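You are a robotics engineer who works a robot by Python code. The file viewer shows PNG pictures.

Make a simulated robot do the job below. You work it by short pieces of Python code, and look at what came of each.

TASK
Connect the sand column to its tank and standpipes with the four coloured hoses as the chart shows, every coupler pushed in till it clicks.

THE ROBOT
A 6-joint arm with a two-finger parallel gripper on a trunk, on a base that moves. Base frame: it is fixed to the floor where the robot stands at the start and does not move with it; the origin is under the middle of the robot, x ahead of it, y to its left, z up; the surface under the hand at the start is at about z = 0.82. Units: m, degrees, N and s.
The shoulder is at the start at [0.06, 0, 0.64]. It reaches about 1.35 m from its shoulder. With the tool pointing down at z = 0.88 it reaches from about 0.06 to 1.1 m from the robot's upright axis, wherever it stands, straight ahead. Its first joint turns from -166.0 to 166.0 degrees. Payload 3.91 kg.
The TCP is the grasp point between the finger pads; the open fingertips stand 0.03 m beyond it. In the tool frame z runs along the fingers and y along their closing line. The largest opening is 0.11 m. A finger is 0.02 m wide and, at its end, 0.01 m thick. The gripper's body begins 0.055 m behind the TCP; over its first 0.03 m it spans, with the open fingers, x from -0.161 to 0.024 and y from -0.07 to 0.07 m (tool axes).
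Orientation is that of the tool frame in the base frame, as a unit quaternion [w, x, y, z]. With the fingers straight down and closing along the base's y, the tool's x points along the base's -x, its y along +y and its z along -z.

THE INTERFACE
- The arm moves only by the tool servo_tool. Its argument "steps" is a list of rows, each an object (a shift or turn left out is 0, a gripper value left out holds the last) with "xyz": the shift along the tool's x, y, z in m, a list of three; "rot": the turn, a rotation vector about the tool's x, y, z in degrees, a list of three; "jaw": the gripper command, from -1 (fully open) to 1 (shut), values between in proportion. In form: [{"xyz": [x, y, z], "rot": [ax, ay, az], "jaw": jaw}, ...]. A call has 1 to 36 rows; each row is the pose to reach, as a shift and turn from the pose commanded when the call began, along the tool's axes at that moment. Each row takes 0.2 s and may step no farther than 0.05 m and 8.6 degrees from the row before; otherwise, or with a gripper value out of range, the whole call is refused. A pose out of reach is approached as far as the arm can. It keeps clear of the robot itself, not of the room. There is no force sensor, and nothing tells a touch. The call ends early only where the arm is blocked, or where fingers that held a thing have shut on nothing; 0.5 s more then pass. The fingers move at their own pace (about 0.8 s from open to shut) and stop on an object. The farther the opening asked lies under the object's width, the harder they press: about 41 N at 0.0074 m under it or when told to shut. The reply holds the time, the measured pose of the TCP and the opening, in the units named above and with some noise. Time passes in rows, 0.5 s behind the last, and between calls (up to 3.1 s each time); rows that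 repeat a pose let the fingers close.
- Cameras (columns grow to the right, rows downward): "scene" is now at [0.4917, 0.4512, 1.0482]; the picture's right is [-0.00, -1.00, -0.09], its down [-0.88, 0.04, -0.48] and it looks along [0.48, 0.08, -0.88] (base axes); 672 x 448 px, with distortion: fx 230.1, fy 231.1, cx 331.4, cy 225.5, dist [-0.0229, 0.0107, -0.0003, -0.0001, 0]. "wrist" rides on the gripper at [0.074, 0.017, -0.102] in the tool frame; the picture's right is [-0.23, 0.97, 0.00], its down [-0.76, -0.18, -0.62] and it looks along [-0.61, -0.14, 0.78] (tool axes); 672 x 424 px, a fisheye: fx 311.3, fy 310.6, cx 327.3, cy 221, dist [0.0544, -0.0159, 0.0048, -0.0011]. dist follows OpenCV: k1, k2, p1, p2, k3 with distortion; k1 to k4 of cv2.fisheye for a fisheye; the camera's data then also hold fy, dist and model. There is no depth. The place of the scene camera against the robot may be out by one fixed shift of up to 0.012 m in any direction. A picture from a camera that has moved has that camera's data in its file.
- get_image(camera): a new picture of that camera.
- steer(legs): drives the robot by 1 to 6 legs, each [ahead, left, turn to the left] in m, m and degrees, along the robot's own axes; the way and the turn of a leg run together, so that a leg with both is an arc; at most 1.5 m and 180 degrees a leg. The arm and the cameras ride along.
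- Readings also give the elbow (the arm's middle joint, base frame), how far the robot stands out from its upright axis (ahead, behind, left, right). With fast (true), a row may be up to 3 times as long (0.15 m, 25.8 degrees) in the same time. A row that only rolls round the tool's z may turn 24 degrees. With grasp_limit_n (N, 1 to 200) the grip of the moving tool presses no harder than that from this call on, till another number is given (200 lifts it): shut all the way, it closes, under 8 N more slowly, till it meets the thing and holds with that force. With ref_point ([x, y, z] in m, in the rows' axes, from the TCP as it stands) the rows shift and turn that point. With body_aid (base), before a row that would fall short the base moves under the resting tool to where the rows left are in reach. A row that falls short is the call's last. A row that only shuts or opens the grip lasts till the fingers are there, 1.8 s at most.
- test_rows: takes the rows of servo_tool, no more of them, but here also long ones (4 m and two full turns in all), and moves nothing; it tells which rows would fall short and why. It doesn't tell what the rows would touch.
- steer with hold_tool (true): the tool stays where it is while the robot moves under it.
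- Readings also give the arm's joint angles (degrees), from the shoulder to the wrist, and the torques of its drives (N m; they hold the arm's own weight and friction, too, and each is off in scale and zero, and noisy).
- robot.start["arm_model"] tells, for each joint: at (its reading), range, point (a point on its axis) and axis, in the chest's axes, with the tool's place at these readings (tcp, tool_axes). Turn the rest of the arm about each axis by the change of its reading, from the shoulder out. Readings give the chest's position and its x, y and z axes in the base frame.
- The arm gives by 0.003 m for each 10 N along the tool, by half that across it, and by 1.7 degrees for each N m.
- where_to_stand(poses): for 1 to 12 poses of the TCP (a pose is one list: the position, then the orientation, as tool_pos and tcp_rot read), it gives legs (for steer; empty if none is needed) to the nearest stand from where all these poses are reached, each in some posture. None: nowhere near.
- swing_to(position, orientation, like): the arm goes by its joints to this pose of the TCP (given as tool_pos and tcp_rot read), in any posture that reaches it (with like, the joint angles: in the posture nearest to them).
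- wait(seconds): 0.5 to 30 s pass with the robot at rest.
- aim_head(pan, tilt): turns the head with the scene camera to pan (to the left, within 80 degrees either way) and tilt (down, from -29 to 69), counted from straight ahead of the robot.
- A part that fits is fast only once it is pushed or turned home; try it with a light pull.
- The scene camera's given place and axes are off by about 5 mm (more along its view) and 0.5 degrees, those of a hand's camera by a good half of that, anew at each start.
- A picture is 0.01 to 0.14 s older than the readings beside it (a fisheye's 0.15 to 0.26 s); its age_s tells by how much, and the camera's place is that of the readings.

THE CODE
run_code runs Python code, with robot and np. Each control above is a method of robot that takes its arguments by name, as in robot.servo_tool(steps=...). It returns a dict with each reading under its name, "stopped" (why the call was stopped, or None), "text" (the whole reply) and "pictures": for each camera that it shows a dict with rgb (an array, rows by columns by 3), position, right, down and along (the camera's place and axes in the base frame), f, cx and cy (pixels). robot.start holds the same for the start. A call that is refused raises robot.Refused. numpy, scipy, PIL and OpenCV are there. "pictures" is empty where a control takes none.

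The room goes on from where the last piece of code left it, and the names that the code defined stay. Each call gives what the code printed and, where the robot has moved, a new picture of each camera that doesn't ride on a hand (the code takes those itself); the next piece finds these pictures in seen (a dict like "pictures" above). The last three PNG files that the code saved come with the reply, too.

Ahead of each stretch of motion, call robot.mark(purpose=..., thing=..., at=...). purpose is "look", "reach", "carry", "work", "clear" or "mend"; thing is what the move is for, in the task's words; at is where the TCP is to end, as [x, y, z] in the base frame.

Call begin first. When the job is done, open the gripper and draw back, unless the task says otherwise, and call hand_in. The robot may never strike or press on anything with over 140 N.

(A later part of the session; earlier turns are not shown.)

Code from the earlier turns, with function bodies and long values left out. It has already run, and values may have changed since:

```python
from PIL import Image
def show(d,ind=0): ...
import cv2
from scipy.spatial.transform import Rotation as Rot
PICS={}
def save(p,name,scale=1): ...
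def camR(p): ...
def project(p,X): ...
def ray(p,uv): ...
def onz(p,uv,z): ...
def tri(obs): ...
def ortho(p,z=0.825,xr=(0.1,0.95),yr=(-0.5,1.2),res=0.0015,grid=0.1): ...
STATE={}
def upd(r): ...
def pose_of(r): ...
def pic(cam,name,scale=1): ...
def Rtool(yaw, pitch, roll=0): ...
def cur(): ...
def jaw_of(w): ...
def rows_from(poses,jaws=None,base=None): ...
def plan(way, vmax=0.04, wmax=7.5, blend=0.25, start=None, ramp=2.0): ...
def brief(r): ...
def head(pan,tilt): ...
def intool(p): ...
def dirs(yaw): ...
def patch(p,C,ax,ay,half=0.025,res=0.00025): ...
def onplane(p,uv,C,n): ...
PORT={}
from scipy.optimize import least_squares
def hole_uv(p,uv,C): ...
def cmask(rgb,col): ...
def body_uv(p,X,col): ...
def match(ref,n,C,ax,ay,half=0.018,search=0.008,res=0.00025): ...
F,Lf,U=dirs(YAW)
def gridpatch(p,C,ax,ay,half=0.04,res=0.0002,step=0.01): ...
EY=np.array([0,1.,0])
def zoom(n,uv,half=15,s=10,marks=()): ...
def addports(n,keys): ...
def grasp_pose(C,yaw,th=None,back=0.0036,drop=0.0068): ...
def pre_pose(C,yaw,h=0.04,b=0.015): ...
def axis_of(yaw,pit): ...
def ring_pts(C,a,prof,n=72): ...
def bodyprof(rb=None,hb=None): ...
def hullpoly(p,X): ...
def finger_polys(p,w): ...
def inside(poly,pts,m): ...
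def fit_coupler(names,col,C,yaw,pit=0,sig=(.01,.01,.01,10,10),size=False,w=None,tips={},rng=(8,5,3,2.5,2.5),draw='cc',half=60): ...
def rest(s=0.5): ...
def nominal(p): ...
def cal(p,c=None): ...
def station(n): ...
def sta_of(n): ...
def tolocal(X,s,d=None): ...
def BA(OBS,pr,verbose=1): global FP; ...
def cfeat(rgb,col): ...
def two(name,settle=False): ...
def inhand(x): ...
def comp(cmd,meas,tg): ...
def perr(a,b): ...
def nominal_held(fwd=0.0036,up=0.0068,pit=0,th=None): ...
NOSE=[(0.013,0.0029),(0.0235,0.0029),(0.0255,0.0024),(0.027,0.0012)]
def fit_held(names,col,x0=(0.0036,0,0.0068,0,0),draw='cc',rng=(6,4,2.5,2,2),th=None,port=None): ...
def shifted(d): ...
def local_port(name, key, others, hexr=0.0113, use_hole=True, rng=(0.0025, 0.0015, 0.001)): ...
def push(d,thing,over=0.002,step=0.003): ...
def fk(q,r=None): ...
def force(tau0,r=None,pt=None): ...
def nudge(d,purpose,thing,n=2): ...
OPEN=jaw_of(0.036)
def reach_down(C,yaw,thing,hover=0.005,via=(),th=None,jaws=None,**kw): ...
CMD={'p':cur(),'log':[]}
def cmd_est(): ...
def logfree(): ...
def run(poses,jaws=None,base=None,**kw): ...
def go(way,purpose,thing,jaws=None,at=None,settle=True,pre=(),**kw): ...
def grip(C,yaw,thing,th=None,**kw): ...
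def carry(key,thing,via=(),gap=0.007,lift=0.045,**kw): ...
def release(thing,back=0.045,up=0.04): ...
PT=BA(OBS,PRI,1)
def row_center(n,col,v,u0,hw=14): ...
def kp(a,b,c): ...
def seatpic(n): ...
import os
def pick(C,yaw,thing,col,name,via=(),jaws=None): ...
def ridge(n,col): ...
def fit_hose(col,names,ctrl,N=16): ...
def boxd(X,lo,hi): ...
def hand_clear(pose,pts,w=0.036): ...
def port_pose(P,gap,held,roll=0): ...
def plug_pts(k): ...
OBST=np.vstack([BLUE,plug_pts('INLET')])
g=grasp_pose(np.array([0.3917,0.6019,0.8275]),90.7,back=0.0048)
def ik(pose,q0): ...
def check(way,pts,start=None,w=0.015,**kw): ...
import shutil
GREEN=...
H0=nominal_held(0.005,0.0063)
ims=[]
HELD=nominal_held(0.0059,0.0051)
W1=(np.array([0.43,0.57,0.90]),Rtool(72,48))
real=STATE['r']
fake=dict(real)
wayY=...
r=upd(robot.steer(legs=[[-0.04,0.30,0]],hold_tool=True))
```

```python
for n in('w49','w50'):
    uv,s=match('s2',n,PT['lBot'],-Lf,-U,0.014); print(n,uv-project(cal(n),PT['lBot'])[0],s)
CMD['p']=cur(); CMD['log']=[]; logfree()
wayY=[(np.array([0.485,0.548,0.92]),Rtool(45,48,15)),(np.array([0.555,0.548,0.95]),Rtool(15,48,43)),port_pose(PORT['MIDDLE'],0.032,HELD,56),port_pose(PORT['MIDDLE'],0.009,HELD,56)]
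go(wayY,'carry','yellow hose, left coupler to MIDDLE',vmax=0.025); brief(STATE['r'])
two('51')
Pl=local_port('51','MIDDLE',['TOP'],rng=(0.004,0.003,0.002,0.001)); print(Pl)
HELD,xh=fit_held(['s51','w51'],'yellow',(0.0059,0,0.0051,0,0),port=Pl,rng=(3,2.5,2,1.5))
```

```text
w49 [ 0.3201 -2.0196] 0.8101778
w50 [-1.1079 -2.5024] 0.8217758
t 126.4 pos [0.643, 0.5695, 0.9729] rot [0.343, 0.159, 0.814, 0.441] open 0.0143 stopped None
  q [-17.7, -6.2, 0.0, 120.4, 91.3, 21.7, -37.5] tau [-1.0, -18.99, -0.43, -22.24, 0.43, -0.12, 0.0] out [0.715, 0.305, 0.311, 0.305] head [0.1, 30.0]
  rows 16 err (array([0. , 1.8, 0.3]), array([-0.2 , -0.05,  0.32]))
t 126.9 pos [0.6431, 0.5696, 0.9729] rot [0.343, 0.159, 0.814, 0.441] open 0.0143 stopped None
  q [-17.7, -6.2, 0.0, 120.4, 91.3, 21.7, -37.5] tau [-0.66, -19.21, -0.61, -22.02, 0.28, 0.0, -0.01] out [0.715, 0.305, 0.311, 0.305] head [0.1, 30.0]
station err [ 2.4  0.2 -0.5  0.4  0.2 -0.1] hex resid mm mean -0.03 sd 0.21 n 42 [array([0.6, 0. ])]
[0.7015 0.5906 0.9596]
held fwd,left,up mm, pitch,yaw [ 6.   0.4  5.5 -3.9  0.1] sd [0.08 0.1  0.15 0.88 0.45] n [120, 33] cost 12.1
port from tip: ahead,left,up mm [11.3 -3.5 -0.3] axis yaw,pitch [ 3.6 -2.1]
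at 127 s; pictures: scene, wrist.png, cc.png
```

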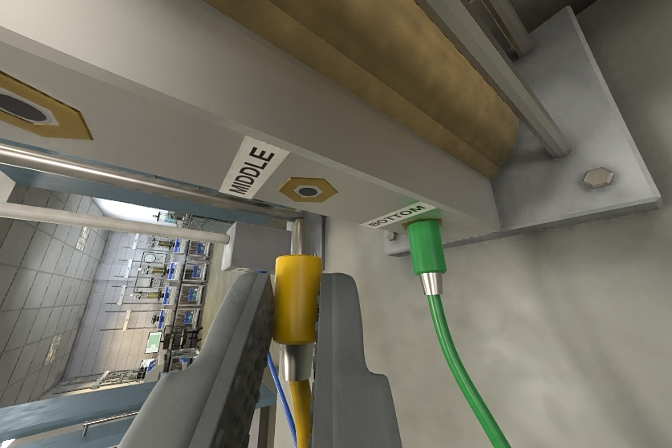

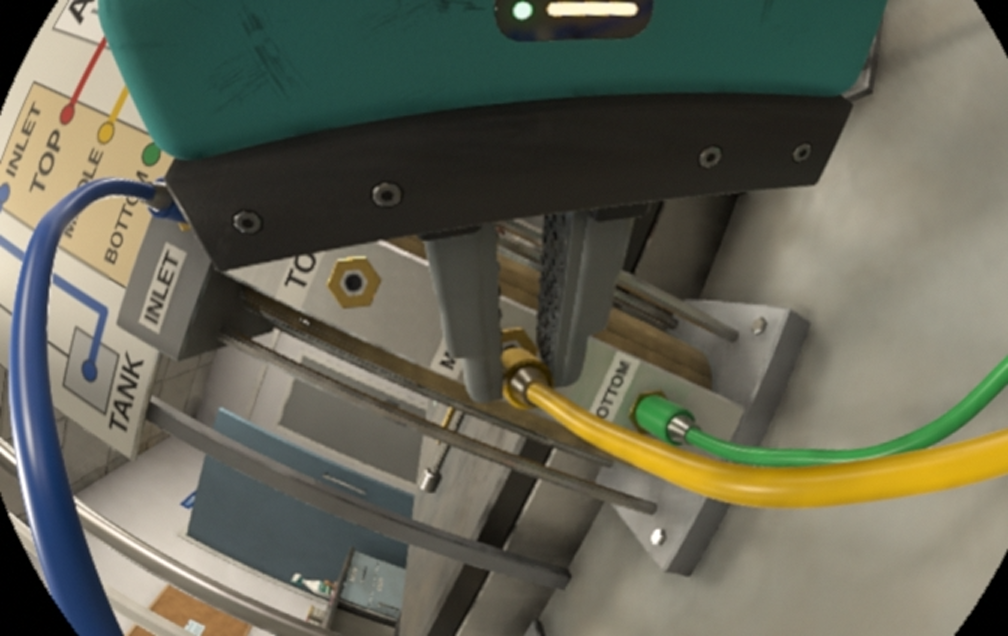

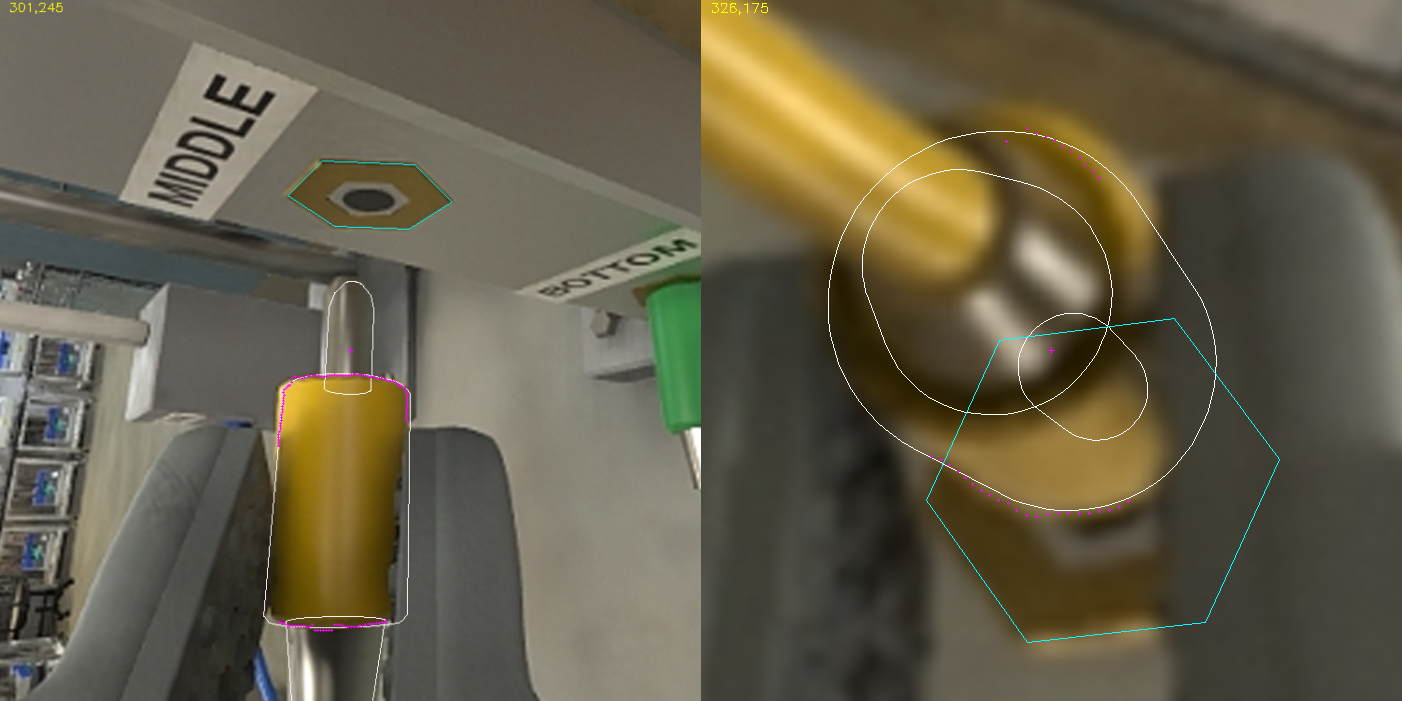

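```python
_,xa=fit_held(['s50','w50'],'yellow',(0.0059,0,0.0051,0,0),rng=(3,2.5,2,1.5))
def offset(name,port,x):
    c,a=nominal_held(x[0],x[2],x[3]); a=a+EY*np.radians(x[4]); c=c+EY*x[1]; t,R=PICS['s'+name]['tool']; C=t+R@c; a=R@a; d=port-(C+a*0.027); ims=[]
    for n in('s'+name,'w'+name):
        p=cal(n); rad=p['model']=='radial'; c=np.round(project(p,C+a*(0.018 if rad else 0.005))[0]); hf=100 if rad else 35; k=4 if rad else 10; im=zoom(p,c,hf,k)
        for pr in(bodyprof(),NOSE): cv2.polylines(im,[np.round((hullpoly(p,ring_pts(C,a,pr))-c+hf)*k).astype(np.int32)],True,(255,255,255),1)
        tt=np.arange(6)*np.pi/3; cv2.polylines(im,[np.round((project(p,port+0.011*(np.cos(tt)[:,None]*Lf+np.sin(tt)[:,None]*U))-c+hf)*k).astype(np.int32)],True,(0,255,255),1)
        ims.append(cv2.resize(im,(701,701),interpolation=cv2.INTER_AREA))
    Image.fromarray(np.hstack(ims)).save('cc.png'); o=np.array([d@F,d@Lf,d@U]); print('offset mm',(o*1000).round(1),np.degrees([a@Lf,a@U]).round(1)); return o
off=offset('51',Pl,(0.0059,0.0005,0.0051,-0.6,0.8))
```

```text
held fwd,left,up mm, pitch,yaw [ 6.3  0.2  5.3 -0.5  0.2] sd [0.07 0.09 0.15 0.77 0.42] n [124, 35] cost 6.6
offset mm [11.3 -2.7 -1.3] [1.3 0.4]
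at 127 s; pictures: cc.png
```

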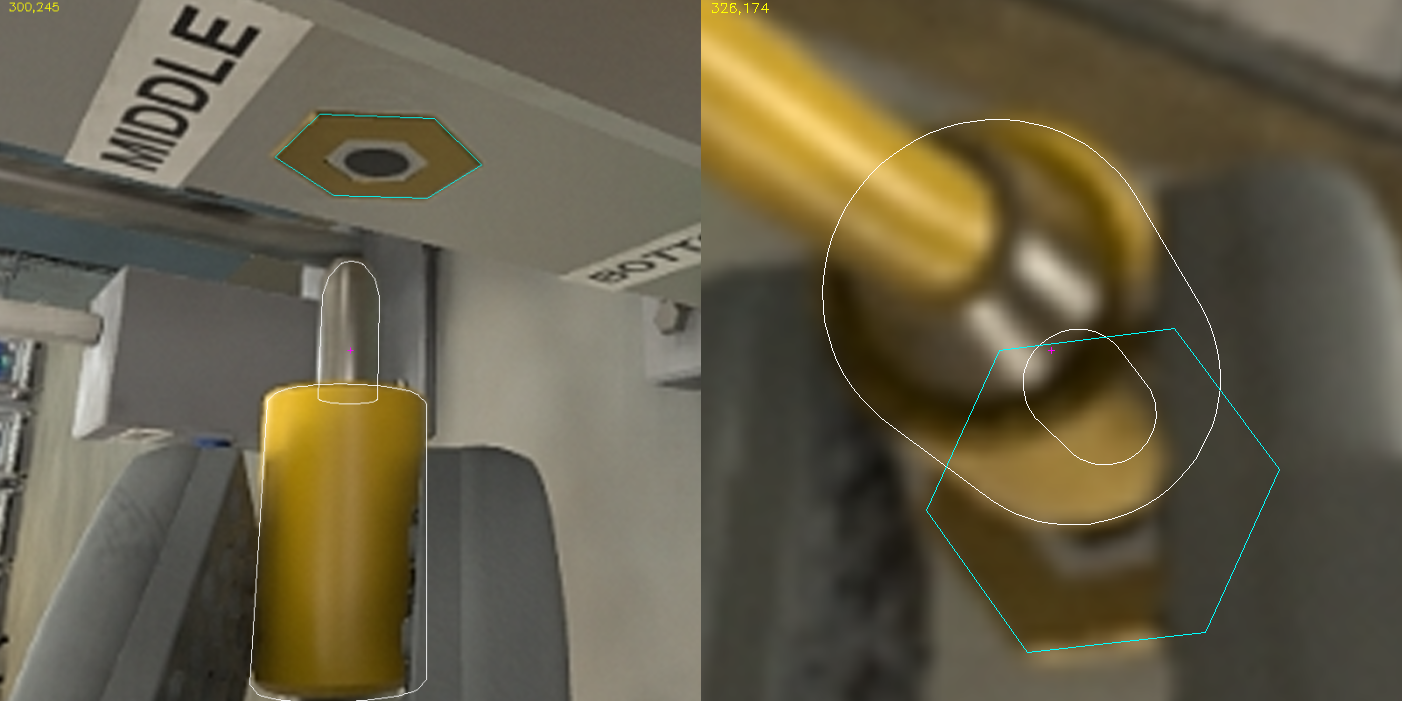

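```python
nudge((0.0085,-0.0027,-0.0013),'carry','yellow hose, left coupler to MIDDLE',3)
two('52')
Pl=local_port('52','MIDDLE',['TOP'],rng=(0.004,0.003,0.002,0.001)); print(Pl)
off=offset('52',Pl,(0.0059,0.0005,0.0051,-0.6,0.8)); os.remove('wrist.png')
```

```text
t 127.9 pos [0.6498, 0.5662, 0.9721] rot [0.343, 0.158, 0.814, 0.442] open 0.0143 stopped None
  q [-17.2, -5.5, 0.0, 119.9, 91.5, 22.2, -38.0] tau [0.18, -20.12, -0.31, -22.45, 0.42, 0.06, 0.05] out [0.723, 0.305, 0.308, 0.305] head [0.1, 30.0]
  moved [ 6.4 -3.9 -0.8]
station err [ 1.1 -1.2  0.7  0.8  0.2 -0.2] hex resid mm mean -0.04 sd 0.24 n 42 [array([ 0.7, -0.2])]
[0.7002 0.5892 0.9608]
offset mm [ 3.5 -0.3  0.6] [1.4 0.4]
at 128 s; pictures: scene, cc.png
```

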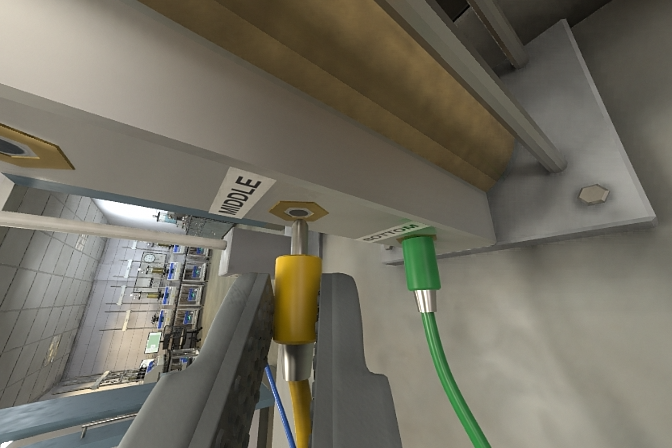

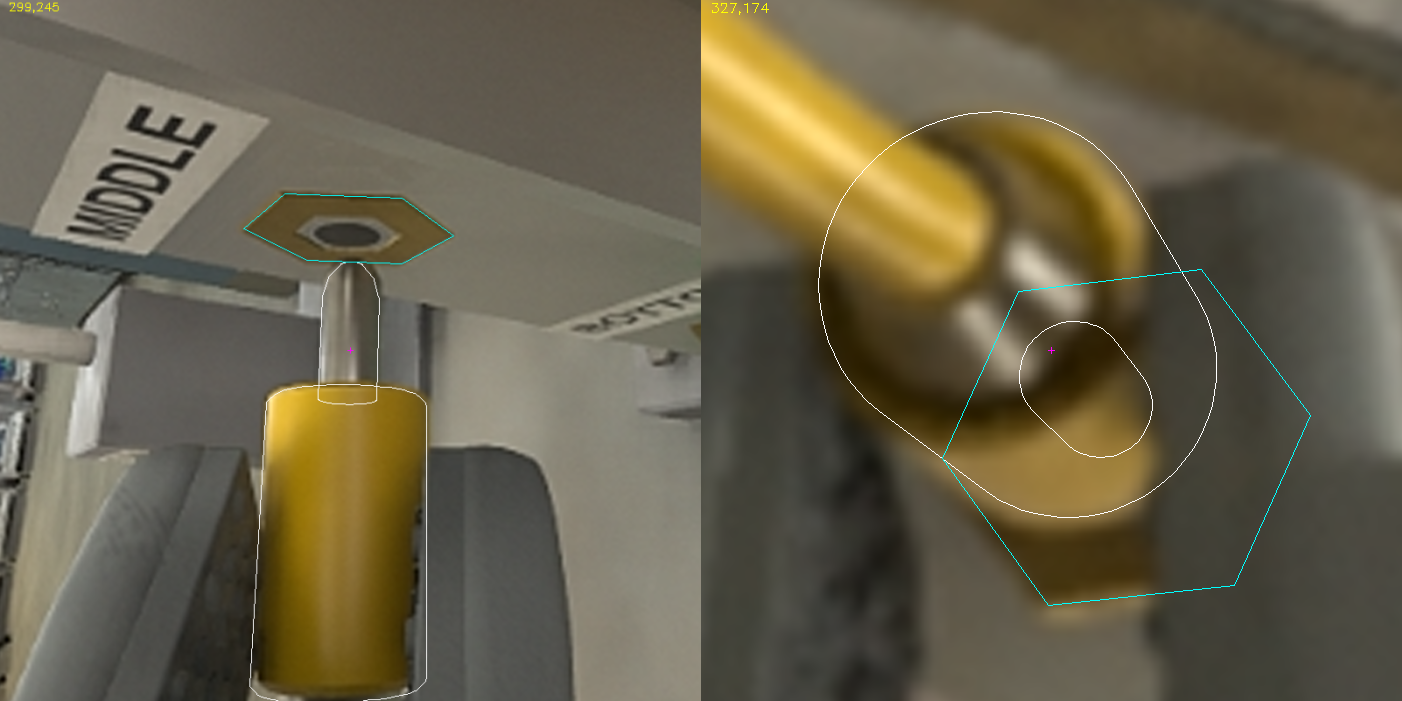

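```python
tau0=STATE['r']['joint torques']
def push(d,thing,over=0.006,step=0.003):
    ahead,l,u=d; end=ahead+0.014+over; a0=max(0,ahead-0.0015)
    xs=([a0*0.6] if a0>0.003 else [])+list(np.linspace(a0,end,int(np.ceil((end-a0)/step))+1))
    ps=[shifted((a,l,u)) for a in xs]
    robot.mark(purpose='work',thing=thing,at=ps[-1][0].tolist()); run(ps)
    d=cur()[0]-ps[-1][0]; print('  short by ahead,left,up',(np.array([d@F,d@Lf,d@U])*1000).round(1),perr(cur(),ps[-1])[1])
push((0.0035,-0.0003,0.0005),'yellow coupler into MIDDLE',over=0.0052); force(tau0); print(perr(cmd_est(),cur()))
seatpic('53'); os.remove('wrist.png')
```

```text
t 130.0 pos [0.6677, 0.5675, 0.9742] rot [0.338, 0.156, 0.816, 0.443] open 0.0144 stopped None
  q [-16.3, -3.6, 0.0, 117.9, 89.6, 23.6, -36.5] tau [5.95, -17.84, -0.98, -27.51, 1.33, -2.77, -0.07] out [0.742, 0.305, 0.309, 0.305] head [0.1, 30.0]
  short by ahead,left,up [-4.8  0.3  1.6] [0.   0.43 0.51]
  force by hand ahead,left,up N [15.6 -3.8  2.3] resid [5.2]
(array([ 6.7,  0.7, -2.2]), array([ 0.03, -0.33, -0.79]))
at 130 s; pictures: scene, cc.png
```

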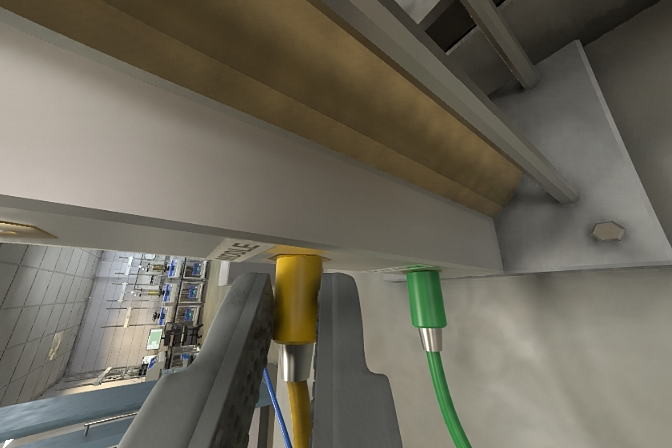

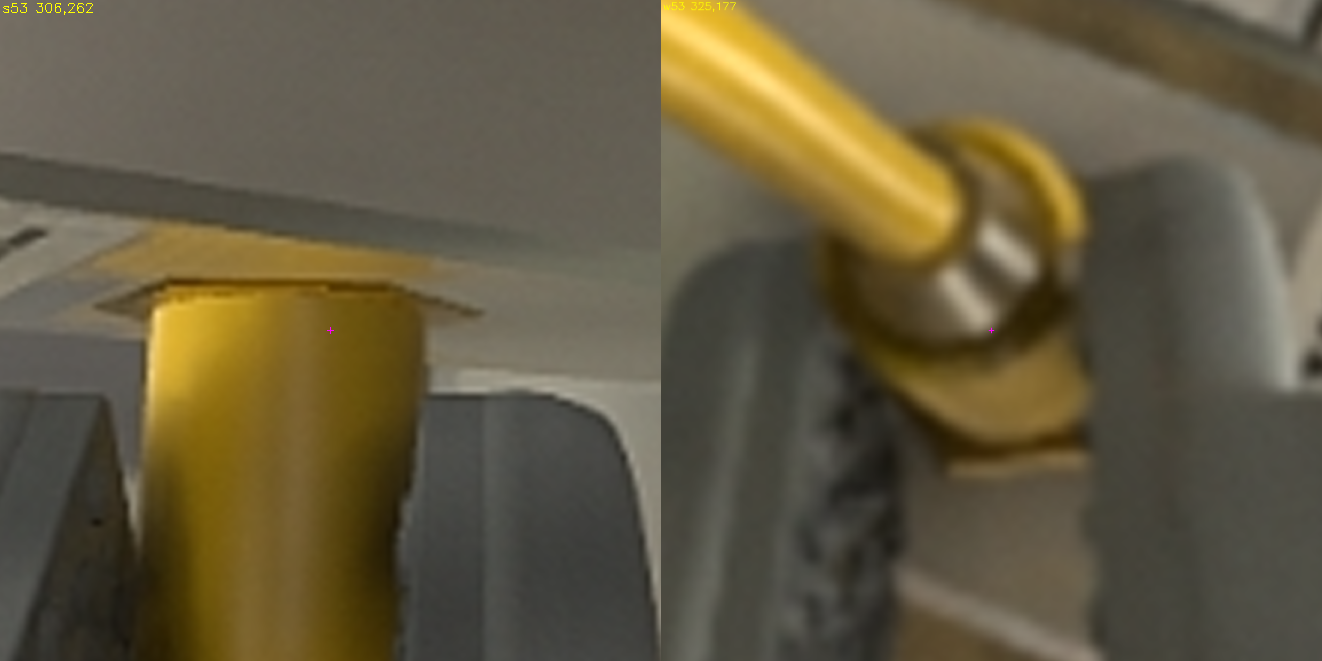

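```python
nudge((-0.0092,0,0),'work','light pull on the yellow coupler in MIDDLE',3); force(tau0); print(perr(cmd_est(),cur()))
two('54')
Image.fromarray(np.hstack([zoom(n,(300,262),40,5) for n in('s53','s54')])).save('cc.png')
```

```text
t 131.0 pos [0.668, 0.5692, 0.9724] rot [0.348, 0.162, 0.811, 0.442] open 0.0143 stopped None
  q [-16.9, -4.1, 0.0, 118.5, 92.8, 22.1, -39.1] tau [-1.06, -23.71, -0.63, -17.86, -0.12, 0.83, 0.01] out [0.738, 0.305, 0.31, 0.305] head [0.1, 30.0]
  moved [ 0.4  1.7 -1.8]
  force by hand ahead,left,up N [-12.1  -3.4  -1.2] resid [1.4]
(array([-2.8, -1.5, -0.5]), array([-0.18,  0.47,  0.41]))
at 131 s; pictures: scene, wrist.png, cc.png
```

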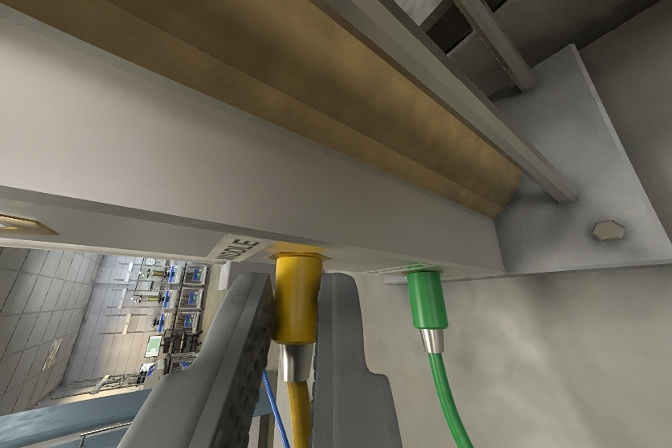

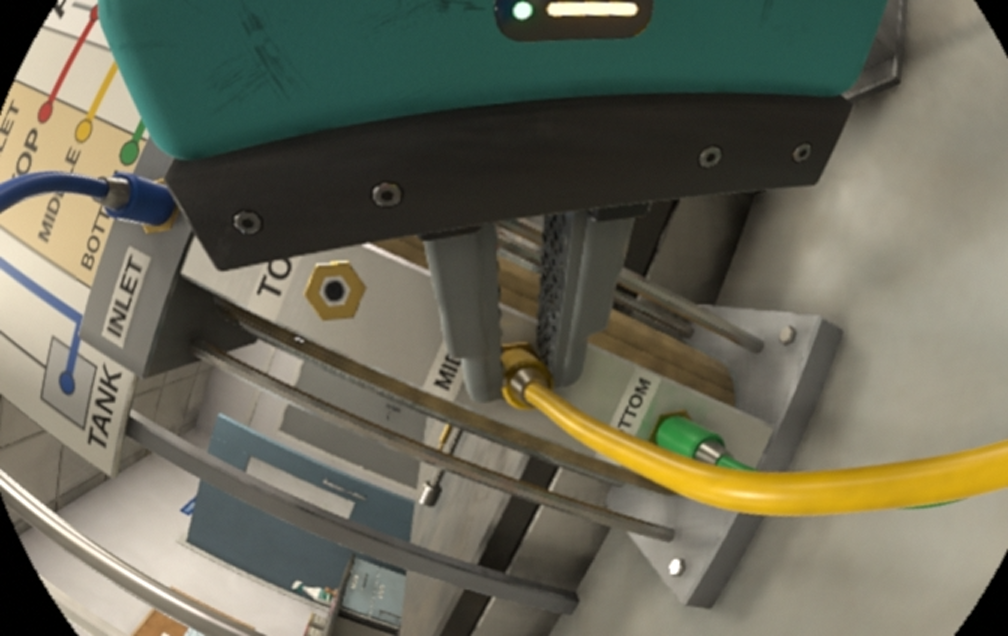

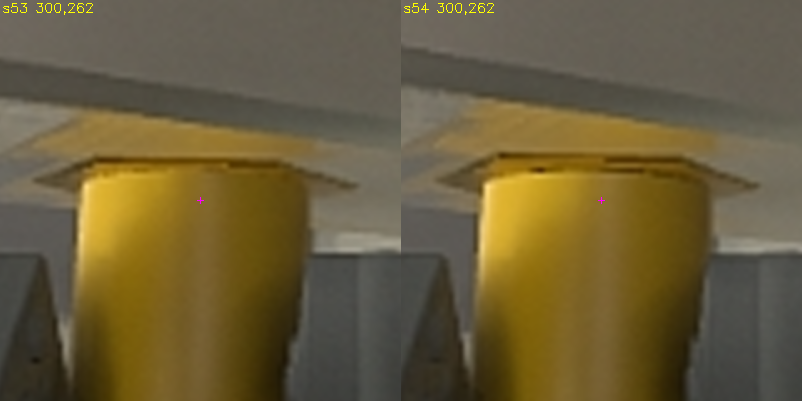

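```python
def release(thing,back=0.045,up=0.04,jaw=None):
    base=cmd_est(); p,R=cur(); u=np.cross(F,R[:,1]); a=(base[0]+F*((p-base[0])@F)*0.8,base[1]); b=(a[0]-F*back+u*up,a[1])
    ps=[a,a]+plan([b],start=a,vmax=0.03,ramp=1.5); print([hand_clear(q,OBST) for q in ps])
    robot.mark(purpose='clear',thing=thing,at=b[0].tolist()); run(ps,[1]+[OPEN if jaw is None else jaw]*(len(ps)-1),base)
release('yellow coupler in MIDDLE',0.035,0.045)
two('55')
way=[(np.array([0.575,0.44,1.01]),Rtool(-10,48,25)),(np.array([0.51,0.30,1.0]),Rtool(-60,48,0)),(np.array([0.465,0.185,0.95]),Rtool(-103,48))]
print([hand_clear(p,OBST)[0] for p in plan(way)])
go(way,'reach','yellow hose, right coupler')
two('56')
Image.fromarray(np.hstack([PICS['s55']['rgb'],cv2.resize(ortho(cal('s56'),0.828,(0.33,0.63),(-0.1,0.35),0.00067,0.05),(672,448))])).save('cc.png')
```

```text
[(26, 'cam'), (26, 'cam'), (30, 'body'), (31, 'body'), (40, 'body'), (45, 'body')]
t 133.0 pos [0.6356, 0.5265, 0.9962] rot [0.345, 0.159, 0.812, 0.443] open 0.0361 stopped None
  q [-13.2, -8.7, 0.0, 120.3, 84.7, 26.0, -32.1] tau [0.2, -16.61, -0.32, -21.73, 0.52, -0.03, 0.07] out [0.708, 0.305, 0.305, 0.305] head [0.1, 30.0]
[49, 57, 68, 80, 92, 104, 116, 129, 142, 151, 155, 160, 166, 174, 173, 177, 185, 198, 210, 214]
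t 137.9 pos [0.462, 0.1848, 0.9502] rot [0.254, 0.716, 0.567, -0.317] open 0.0361 stopped None
  q [-4.9, -9.6, 0.0, 119.6, -45.0, 88.9, 116.8] tau [-0.11, -14.6, -0.42, -20.86, -1.03, 0.19, -0.01] out [0.593, 0.305, 0.305, 0.305] head [0.1, 30.0]
  rows 21 err (array([-2.9, -0.1, -0.1]), array([-0.05, -0.2 , -0.23]))
at 138 s; pictures: scene, wrist.png, cc.png
```

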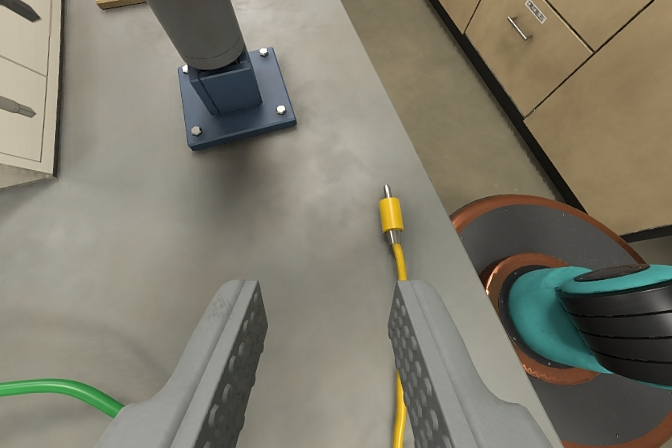

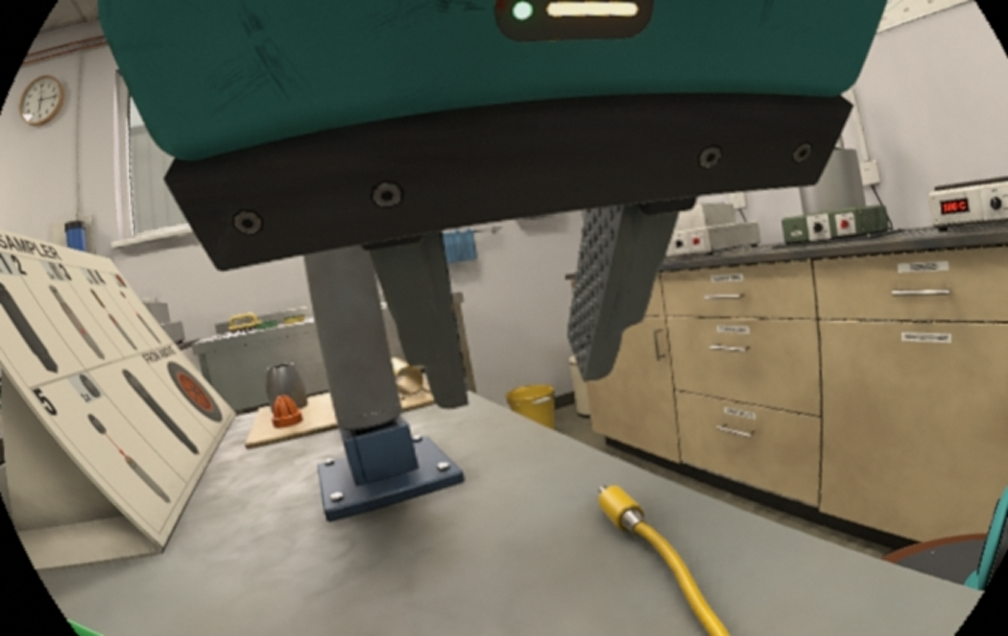

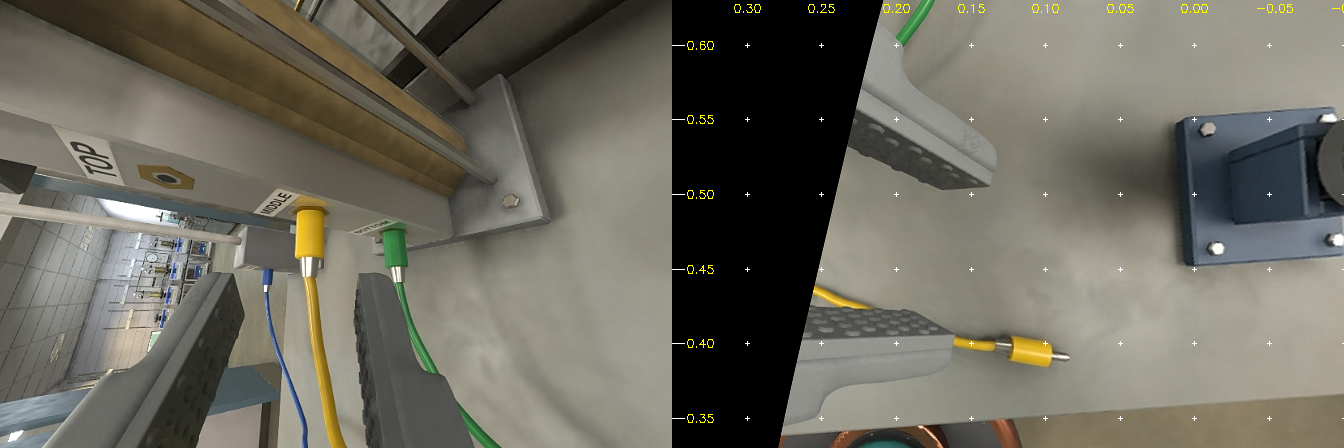

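```python
x=fit_coupler(['s56','w56'],'yellow',np.array([0.395,0.110,0.828]),-100,sig=(.01,.01,.001,10,2),rng=(6,4,3,2.5,2.5),half=40,draw='fit')
assert np.linalg.norm(x[:3]-[0.395,0.110,0.828])<0.004 and abs(x[3]+100)<4
HELD,xh=pick(np.r_[x[:2],(x[2]+0.828)/2],x[3],'yellow hose, right coupler','yellow','57'); os.remove('wrist.png')
```

```text
fit yellow [0.3951 0.1112 0.8282] yaw -100.0 pitch -0.4  sd [0.0003 0.0004 0.0004 1.0994 1.6183] n [58, 48] cost 5.6
t 141.0 pos [0.3995, 0.1316, 0.8472] rot [0.261, 0.7, 0.588, -0.311] open 0.0361 stopped None
  q [1.7, -13.0, 0.0, 133.9, -49.4, 75.3, 118.7] tau [-0.34, -9.35, -0.61, -19.31, -0.82, 0.22, 0.05] out [0.531, 0.305, 0.305, 0.305] head [0.1, 30.0]
  rows 9 err (array([ 0.9,  0.9, -1.6]), array([0.11, 0.  , 0.09]))
  left to go [ 1.1 -0.8  1.6]
t 141.7 pos [0.3978, 0.1306, 0.8479] rot [0.26, 0.7, 0.588, -0.312] open 0.0147 stopped None
  q [1.6, -13.1, 0.0, 133.9, -49.4, 75.5, 118.6] tau [0.37, -9.04, -0.32, -19.66, -0.91, 0.28, 0.06] out [0.53, 0.305, 0.305, 0.305] head [0.1, 30.0]
held fwd,left,up mm, pitch,yaw [ 5.9 -0.2  6.9  1.9 -0. ] sd [0.05 0.08 0.13 0.73 0.41] n [139, 34] cost 9.5
at 142 s; pictures: scene, fit.png, cc.png
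```

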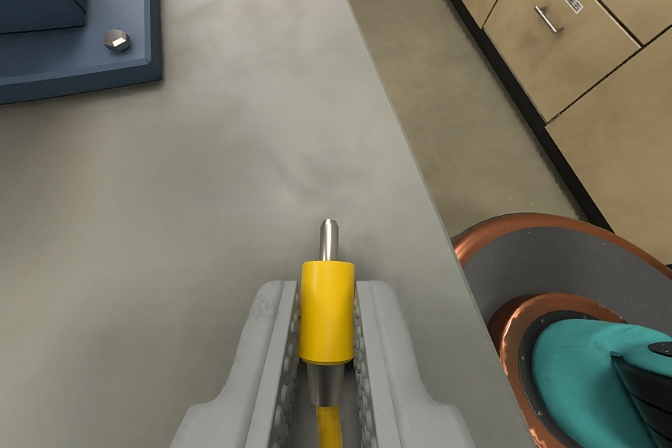

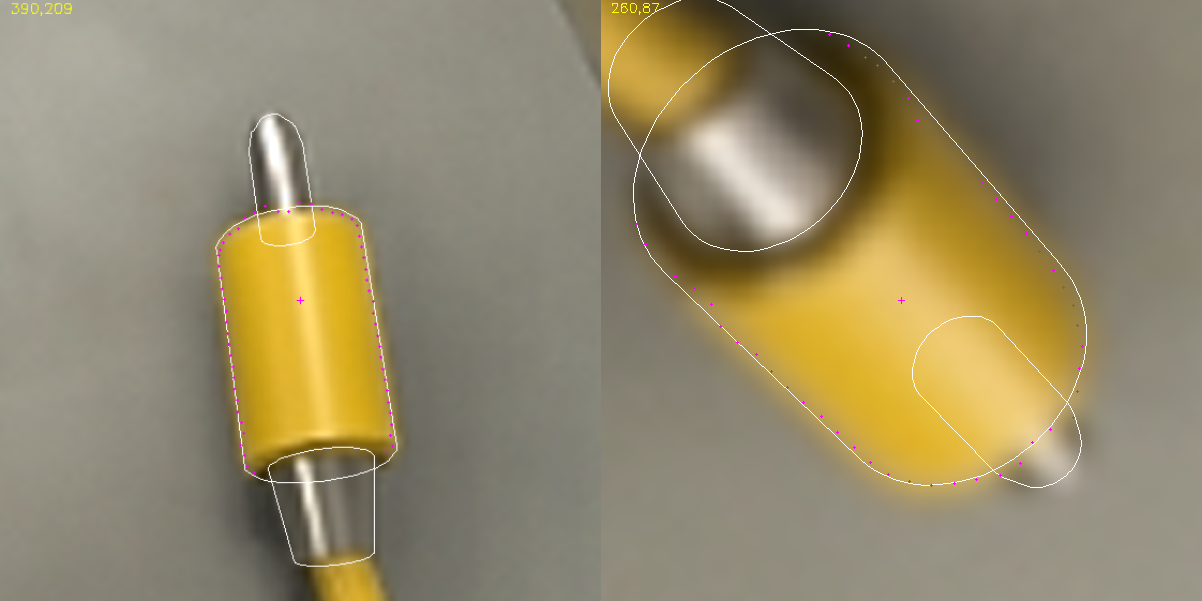

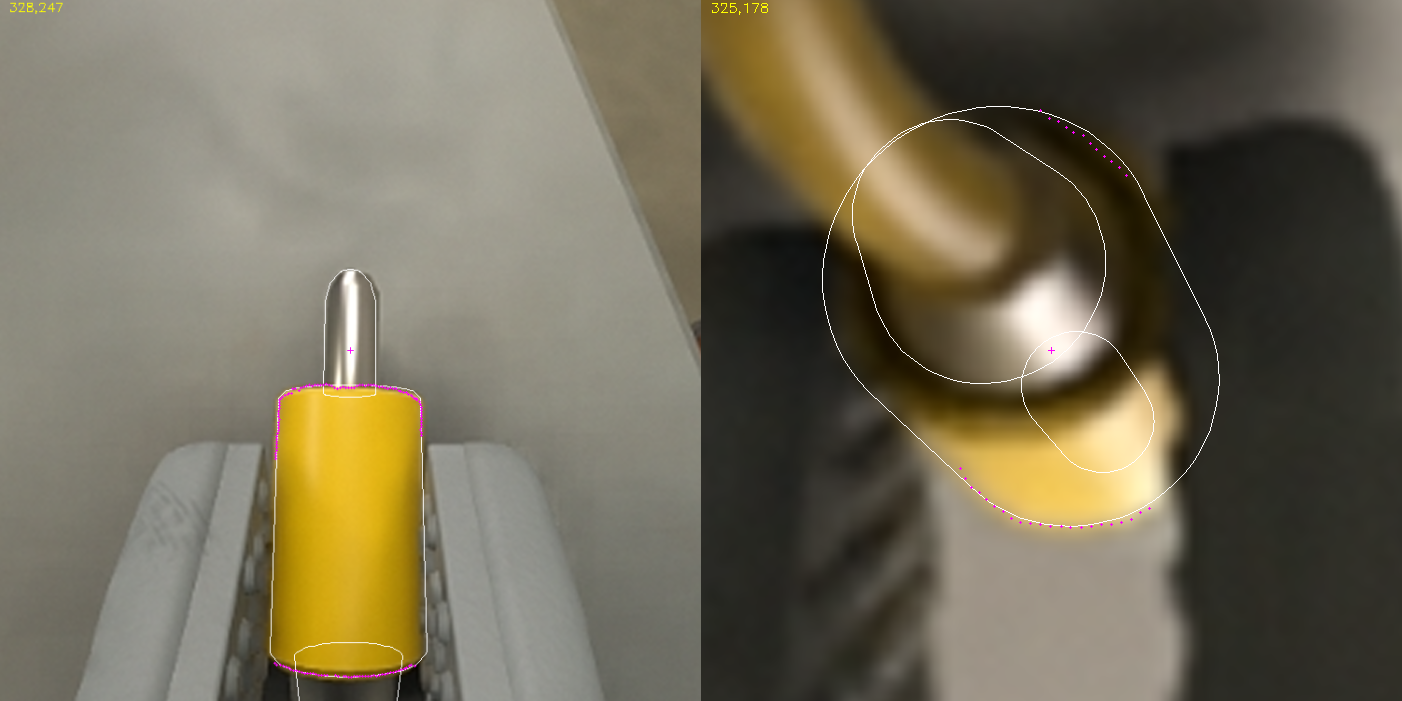

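```python
HELD=nominal_held(0.0057,0.007,0.5)
via=[(np.array([0.46,0.172,0.912]),Rtool(-62,48)),(np.array([0.58,0.217,0.915]),Rtool(-12,48))]
print([hand_clear(p,GREEN,0.015)[0] for p in plan(via+[port_pose(PORT['B'],0.037,HELD),port_pose(PORT['B'],-0.014,HELD)])])
carry('B','yellow hose, right coupler to B',via=via,lift=0.02,gap=0.006)
brief(STATE['r'])
two('58')
Pl=local_port('58','B',[],rng=(0.004,0.003,0.002,0.001)); print(Pl)
_,xh=fit_held(['s58','w58'],'yellow',(0.0057,0,0.007,0.5,0),port=Pl,rng=(3,2.5,2,1.5),draw='fit')
off=offset('58',Pl,(0.0056,0.0003,0.007,0.8,0.3))
```

```text
[90, 95, 97, 99, 103, 95, 80, 65, 52, 40, 35, 33, 28, 25, 31, 41, 43, 41]
t 146.0 pos [0.6687, 0.2253, 0.8993] rot [0.404, -0.032, 0.914, 0.014] open 0.0147 stopped None
  q [8.6, -5.5, 0.0, 121.2, 29.3, 19.5, -36.6] tau [-0.74, -19.48, -0.6, -21.81, 0.29, -1.3, 0.11] out [0.74, 0.305, 0.305, 0.305] head [0.1, 30.0]
  rows 19 err (array([-3.2, -2. , -0.6]), array([-0.  , -0.19, -0.09]))
t 146.5 pos [0.6686, 0.2254, 0.8993] rot [0.404, -0.032, 0.914, 0.014] open 0.0147 stopped None
  q [8.6, -5.5, 0.0, 121.3, 29.3, 19.5, -36.5] tau [-0.41, -19.59, -0.66, -21.84, 0.14, -1.2, 0.19] out [0.74, 0.305, 0.305, 0.305] head [0.1, 30.0]
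station err [-0.6 -1.6  1.3 -0.1 -0.1 -0.2] hex resid mm mean 0.07 sd 0.09 n 42 []
[0.7252 0.2296 0.8804]
held fwd,left,up mm, pitch,yaw [ 5.5 -0.   6.9  1.3 -0.1] sd [0.06 0.08 0.13 0.78 0.4 ] n [137, 37] cost 6.2
port from tip: ahead,left,up mm [8.8 0.3 1.4] axis yaw,pitch [-0.2  1. ]
offset mm [ 8.7 -0.2  1.5] [0.2 0.5]
at 146 s; pictures: scene, wrist.png, fit.png, cc.png
```

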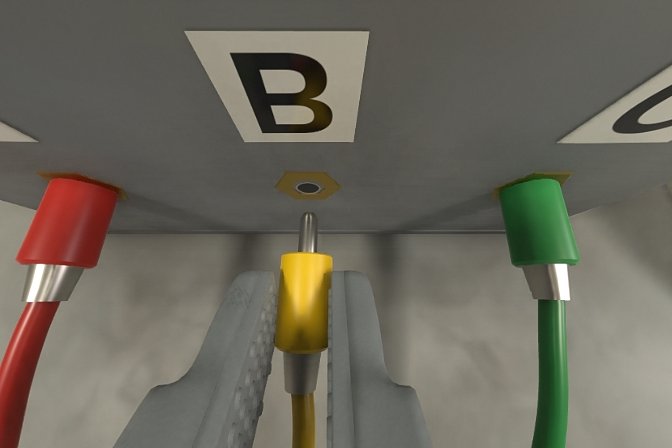

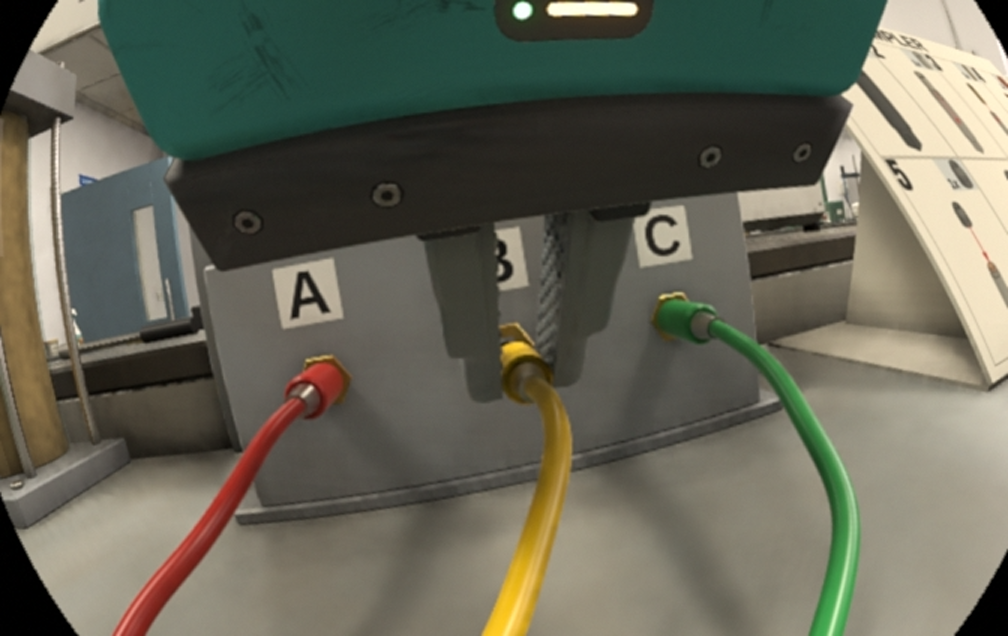

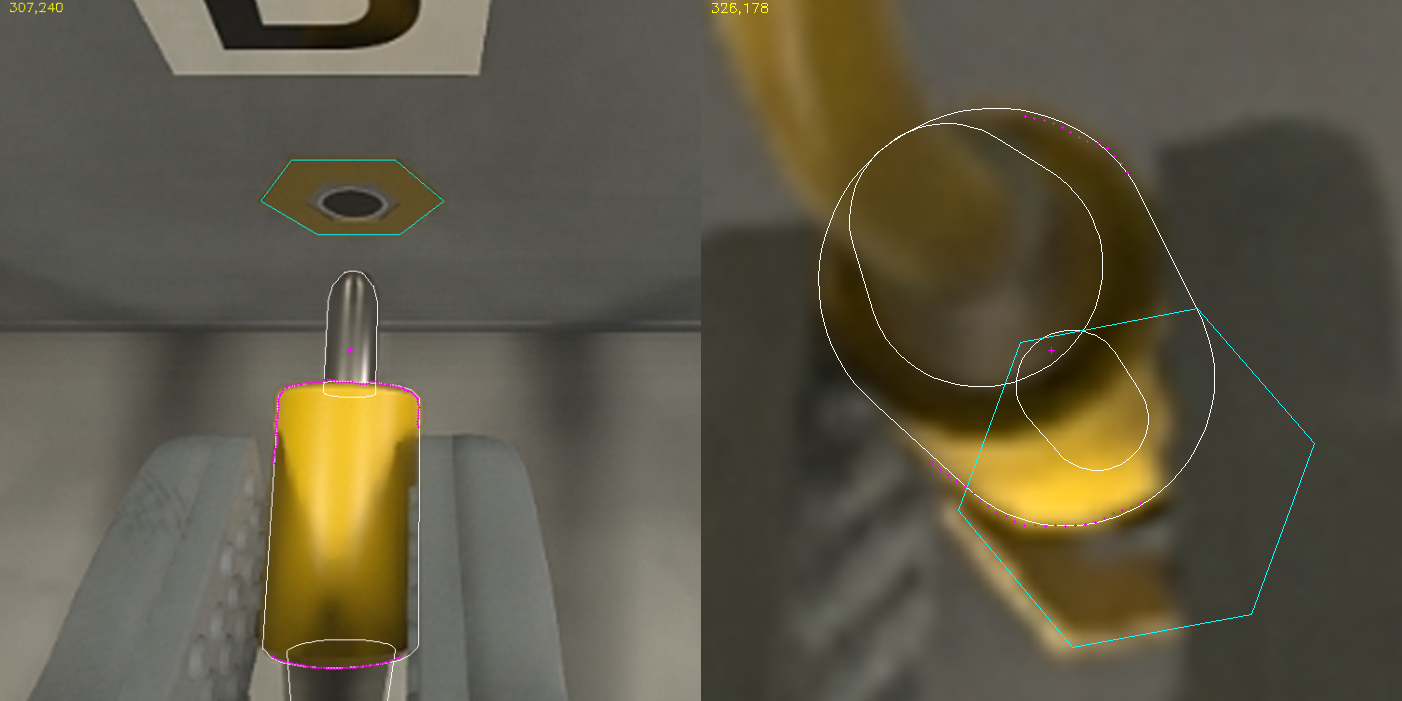

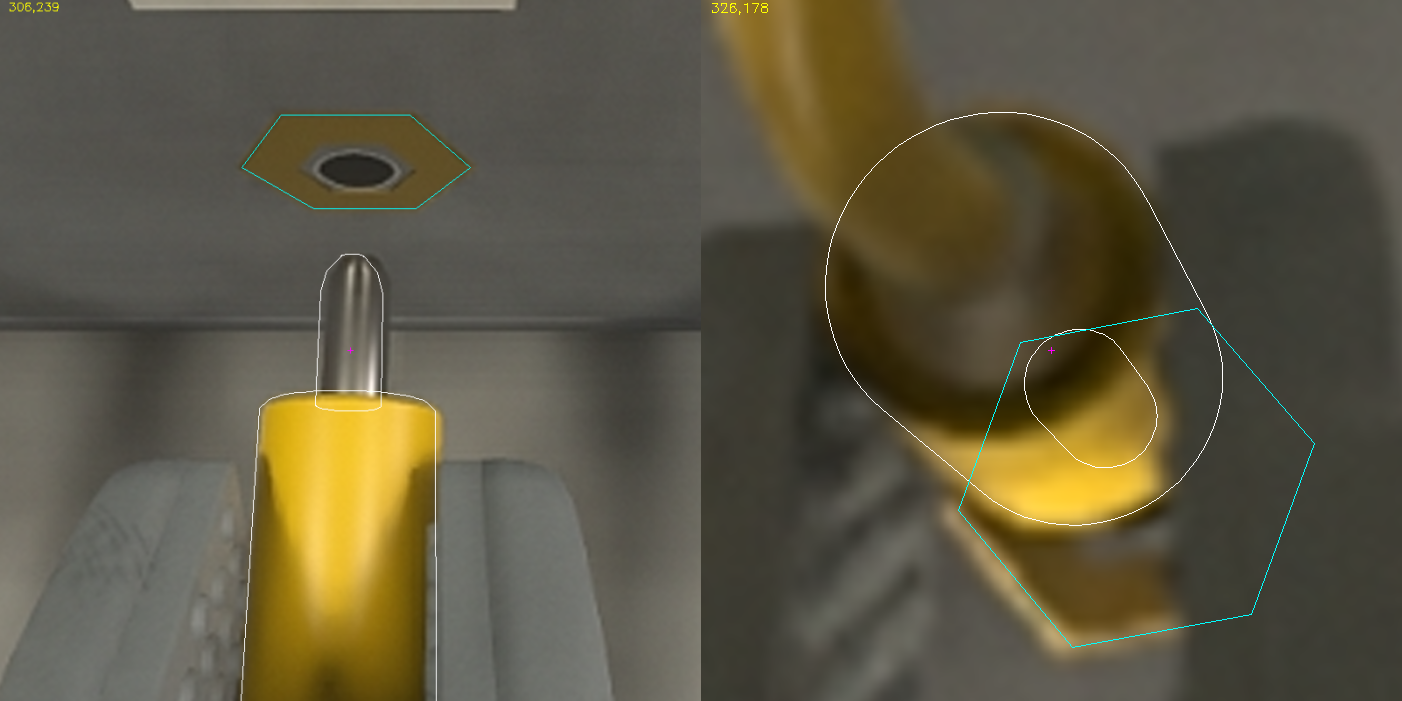

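```python
tau0=STATE['r']['joint torques']
push((0.0088,0.0002,0.0014),'yellow coupler into B',over=0.006); force(tau0); print(perr(cmd_est(),cur()))
seatpic('59'); os.remove('wrist.png')
```

```text
t 148.7 pos [0.6922, 0.2291, 0.9012] rot [0.398, -0.032, 0.917, 0.014] open 0.0146 stopped None
  q [8.0, -3.1, 0.0, 118.4, 26.4, 20.3, -33.3] tau [-2.7, -14.48, -0.43, -28.15, 0.71, -4.3, 0.26] out [0.764, 0.305, 0.305, 0.305] head [0.1, 30.0]
  short by ahead,left,up [-5.   1.8  0.5] [-0.03  0.77 -0.  ]
  force by hand ahead,left,up N [21.8 -0.7 -1. ] resid [2.8]
(array([ 7.2, -0.2, -0.1]), array([ 0.03, -0.64,  0.06]))
at 149 s; pictures: scene, cc.png
```

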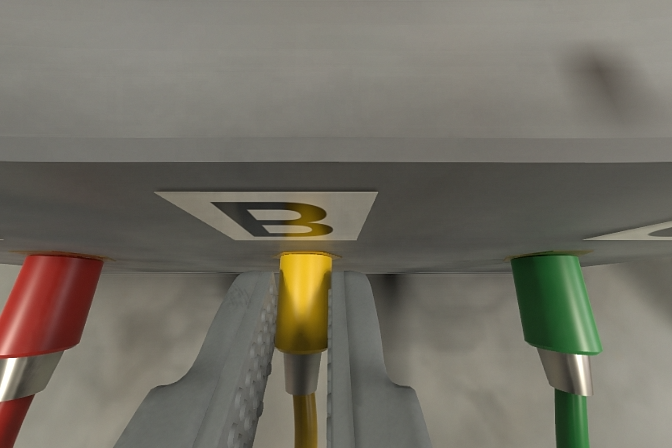

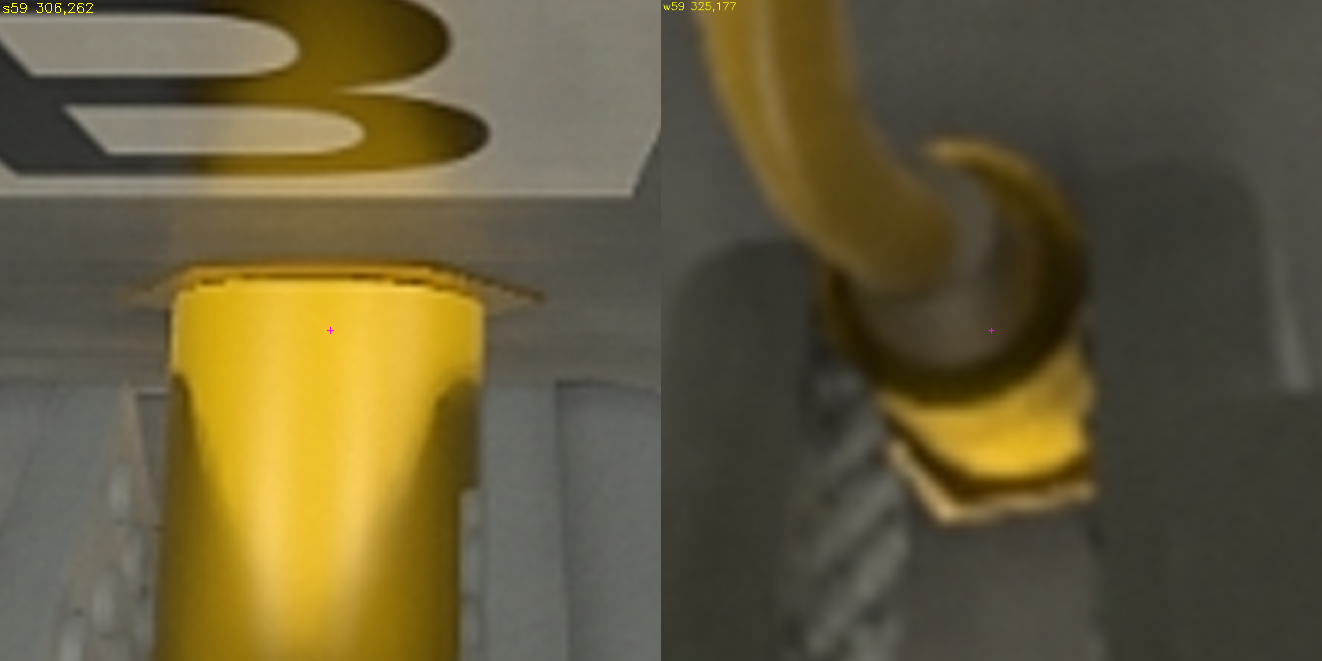

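```python
nudge((-0.0098,0,0),'work','light pull on the yellow coupler in B',3); force(tau0); print(perr(cmd_est(),cur()))
two('60')
Image.fromarray(np.hstack([zoom(n,(305,260),40,5) for n in('s59','s60')])).save('cc.png'); os.remove('wrist.png')
```

```text
t 149.5 pos [0.692, 0.2289, 0.9007] rot [0.403, -0.032, 0.915, 0.014] open 0.0146 stopped None
  q [8.1, -3.4, 0.0, 118.9, 27.8, 19.6, -34.8] tau [-1.37, -19.57, -1.02, -19.33, -0.15, -0.65, 0.31] out [0.763, 0.305, 0.305, 0.305] head [0.1, 30.0]
  moved [-0.2 -0.2 -0.5]
  force by hand ahead,left,up N [-2.4  0.7 -1.7] resid [5.8]
(array([-2.4, -0.7,  0.3]), array([ 0.01, -0.02,  0.06]))
at 150 s; pictures: scene, cc.png
```

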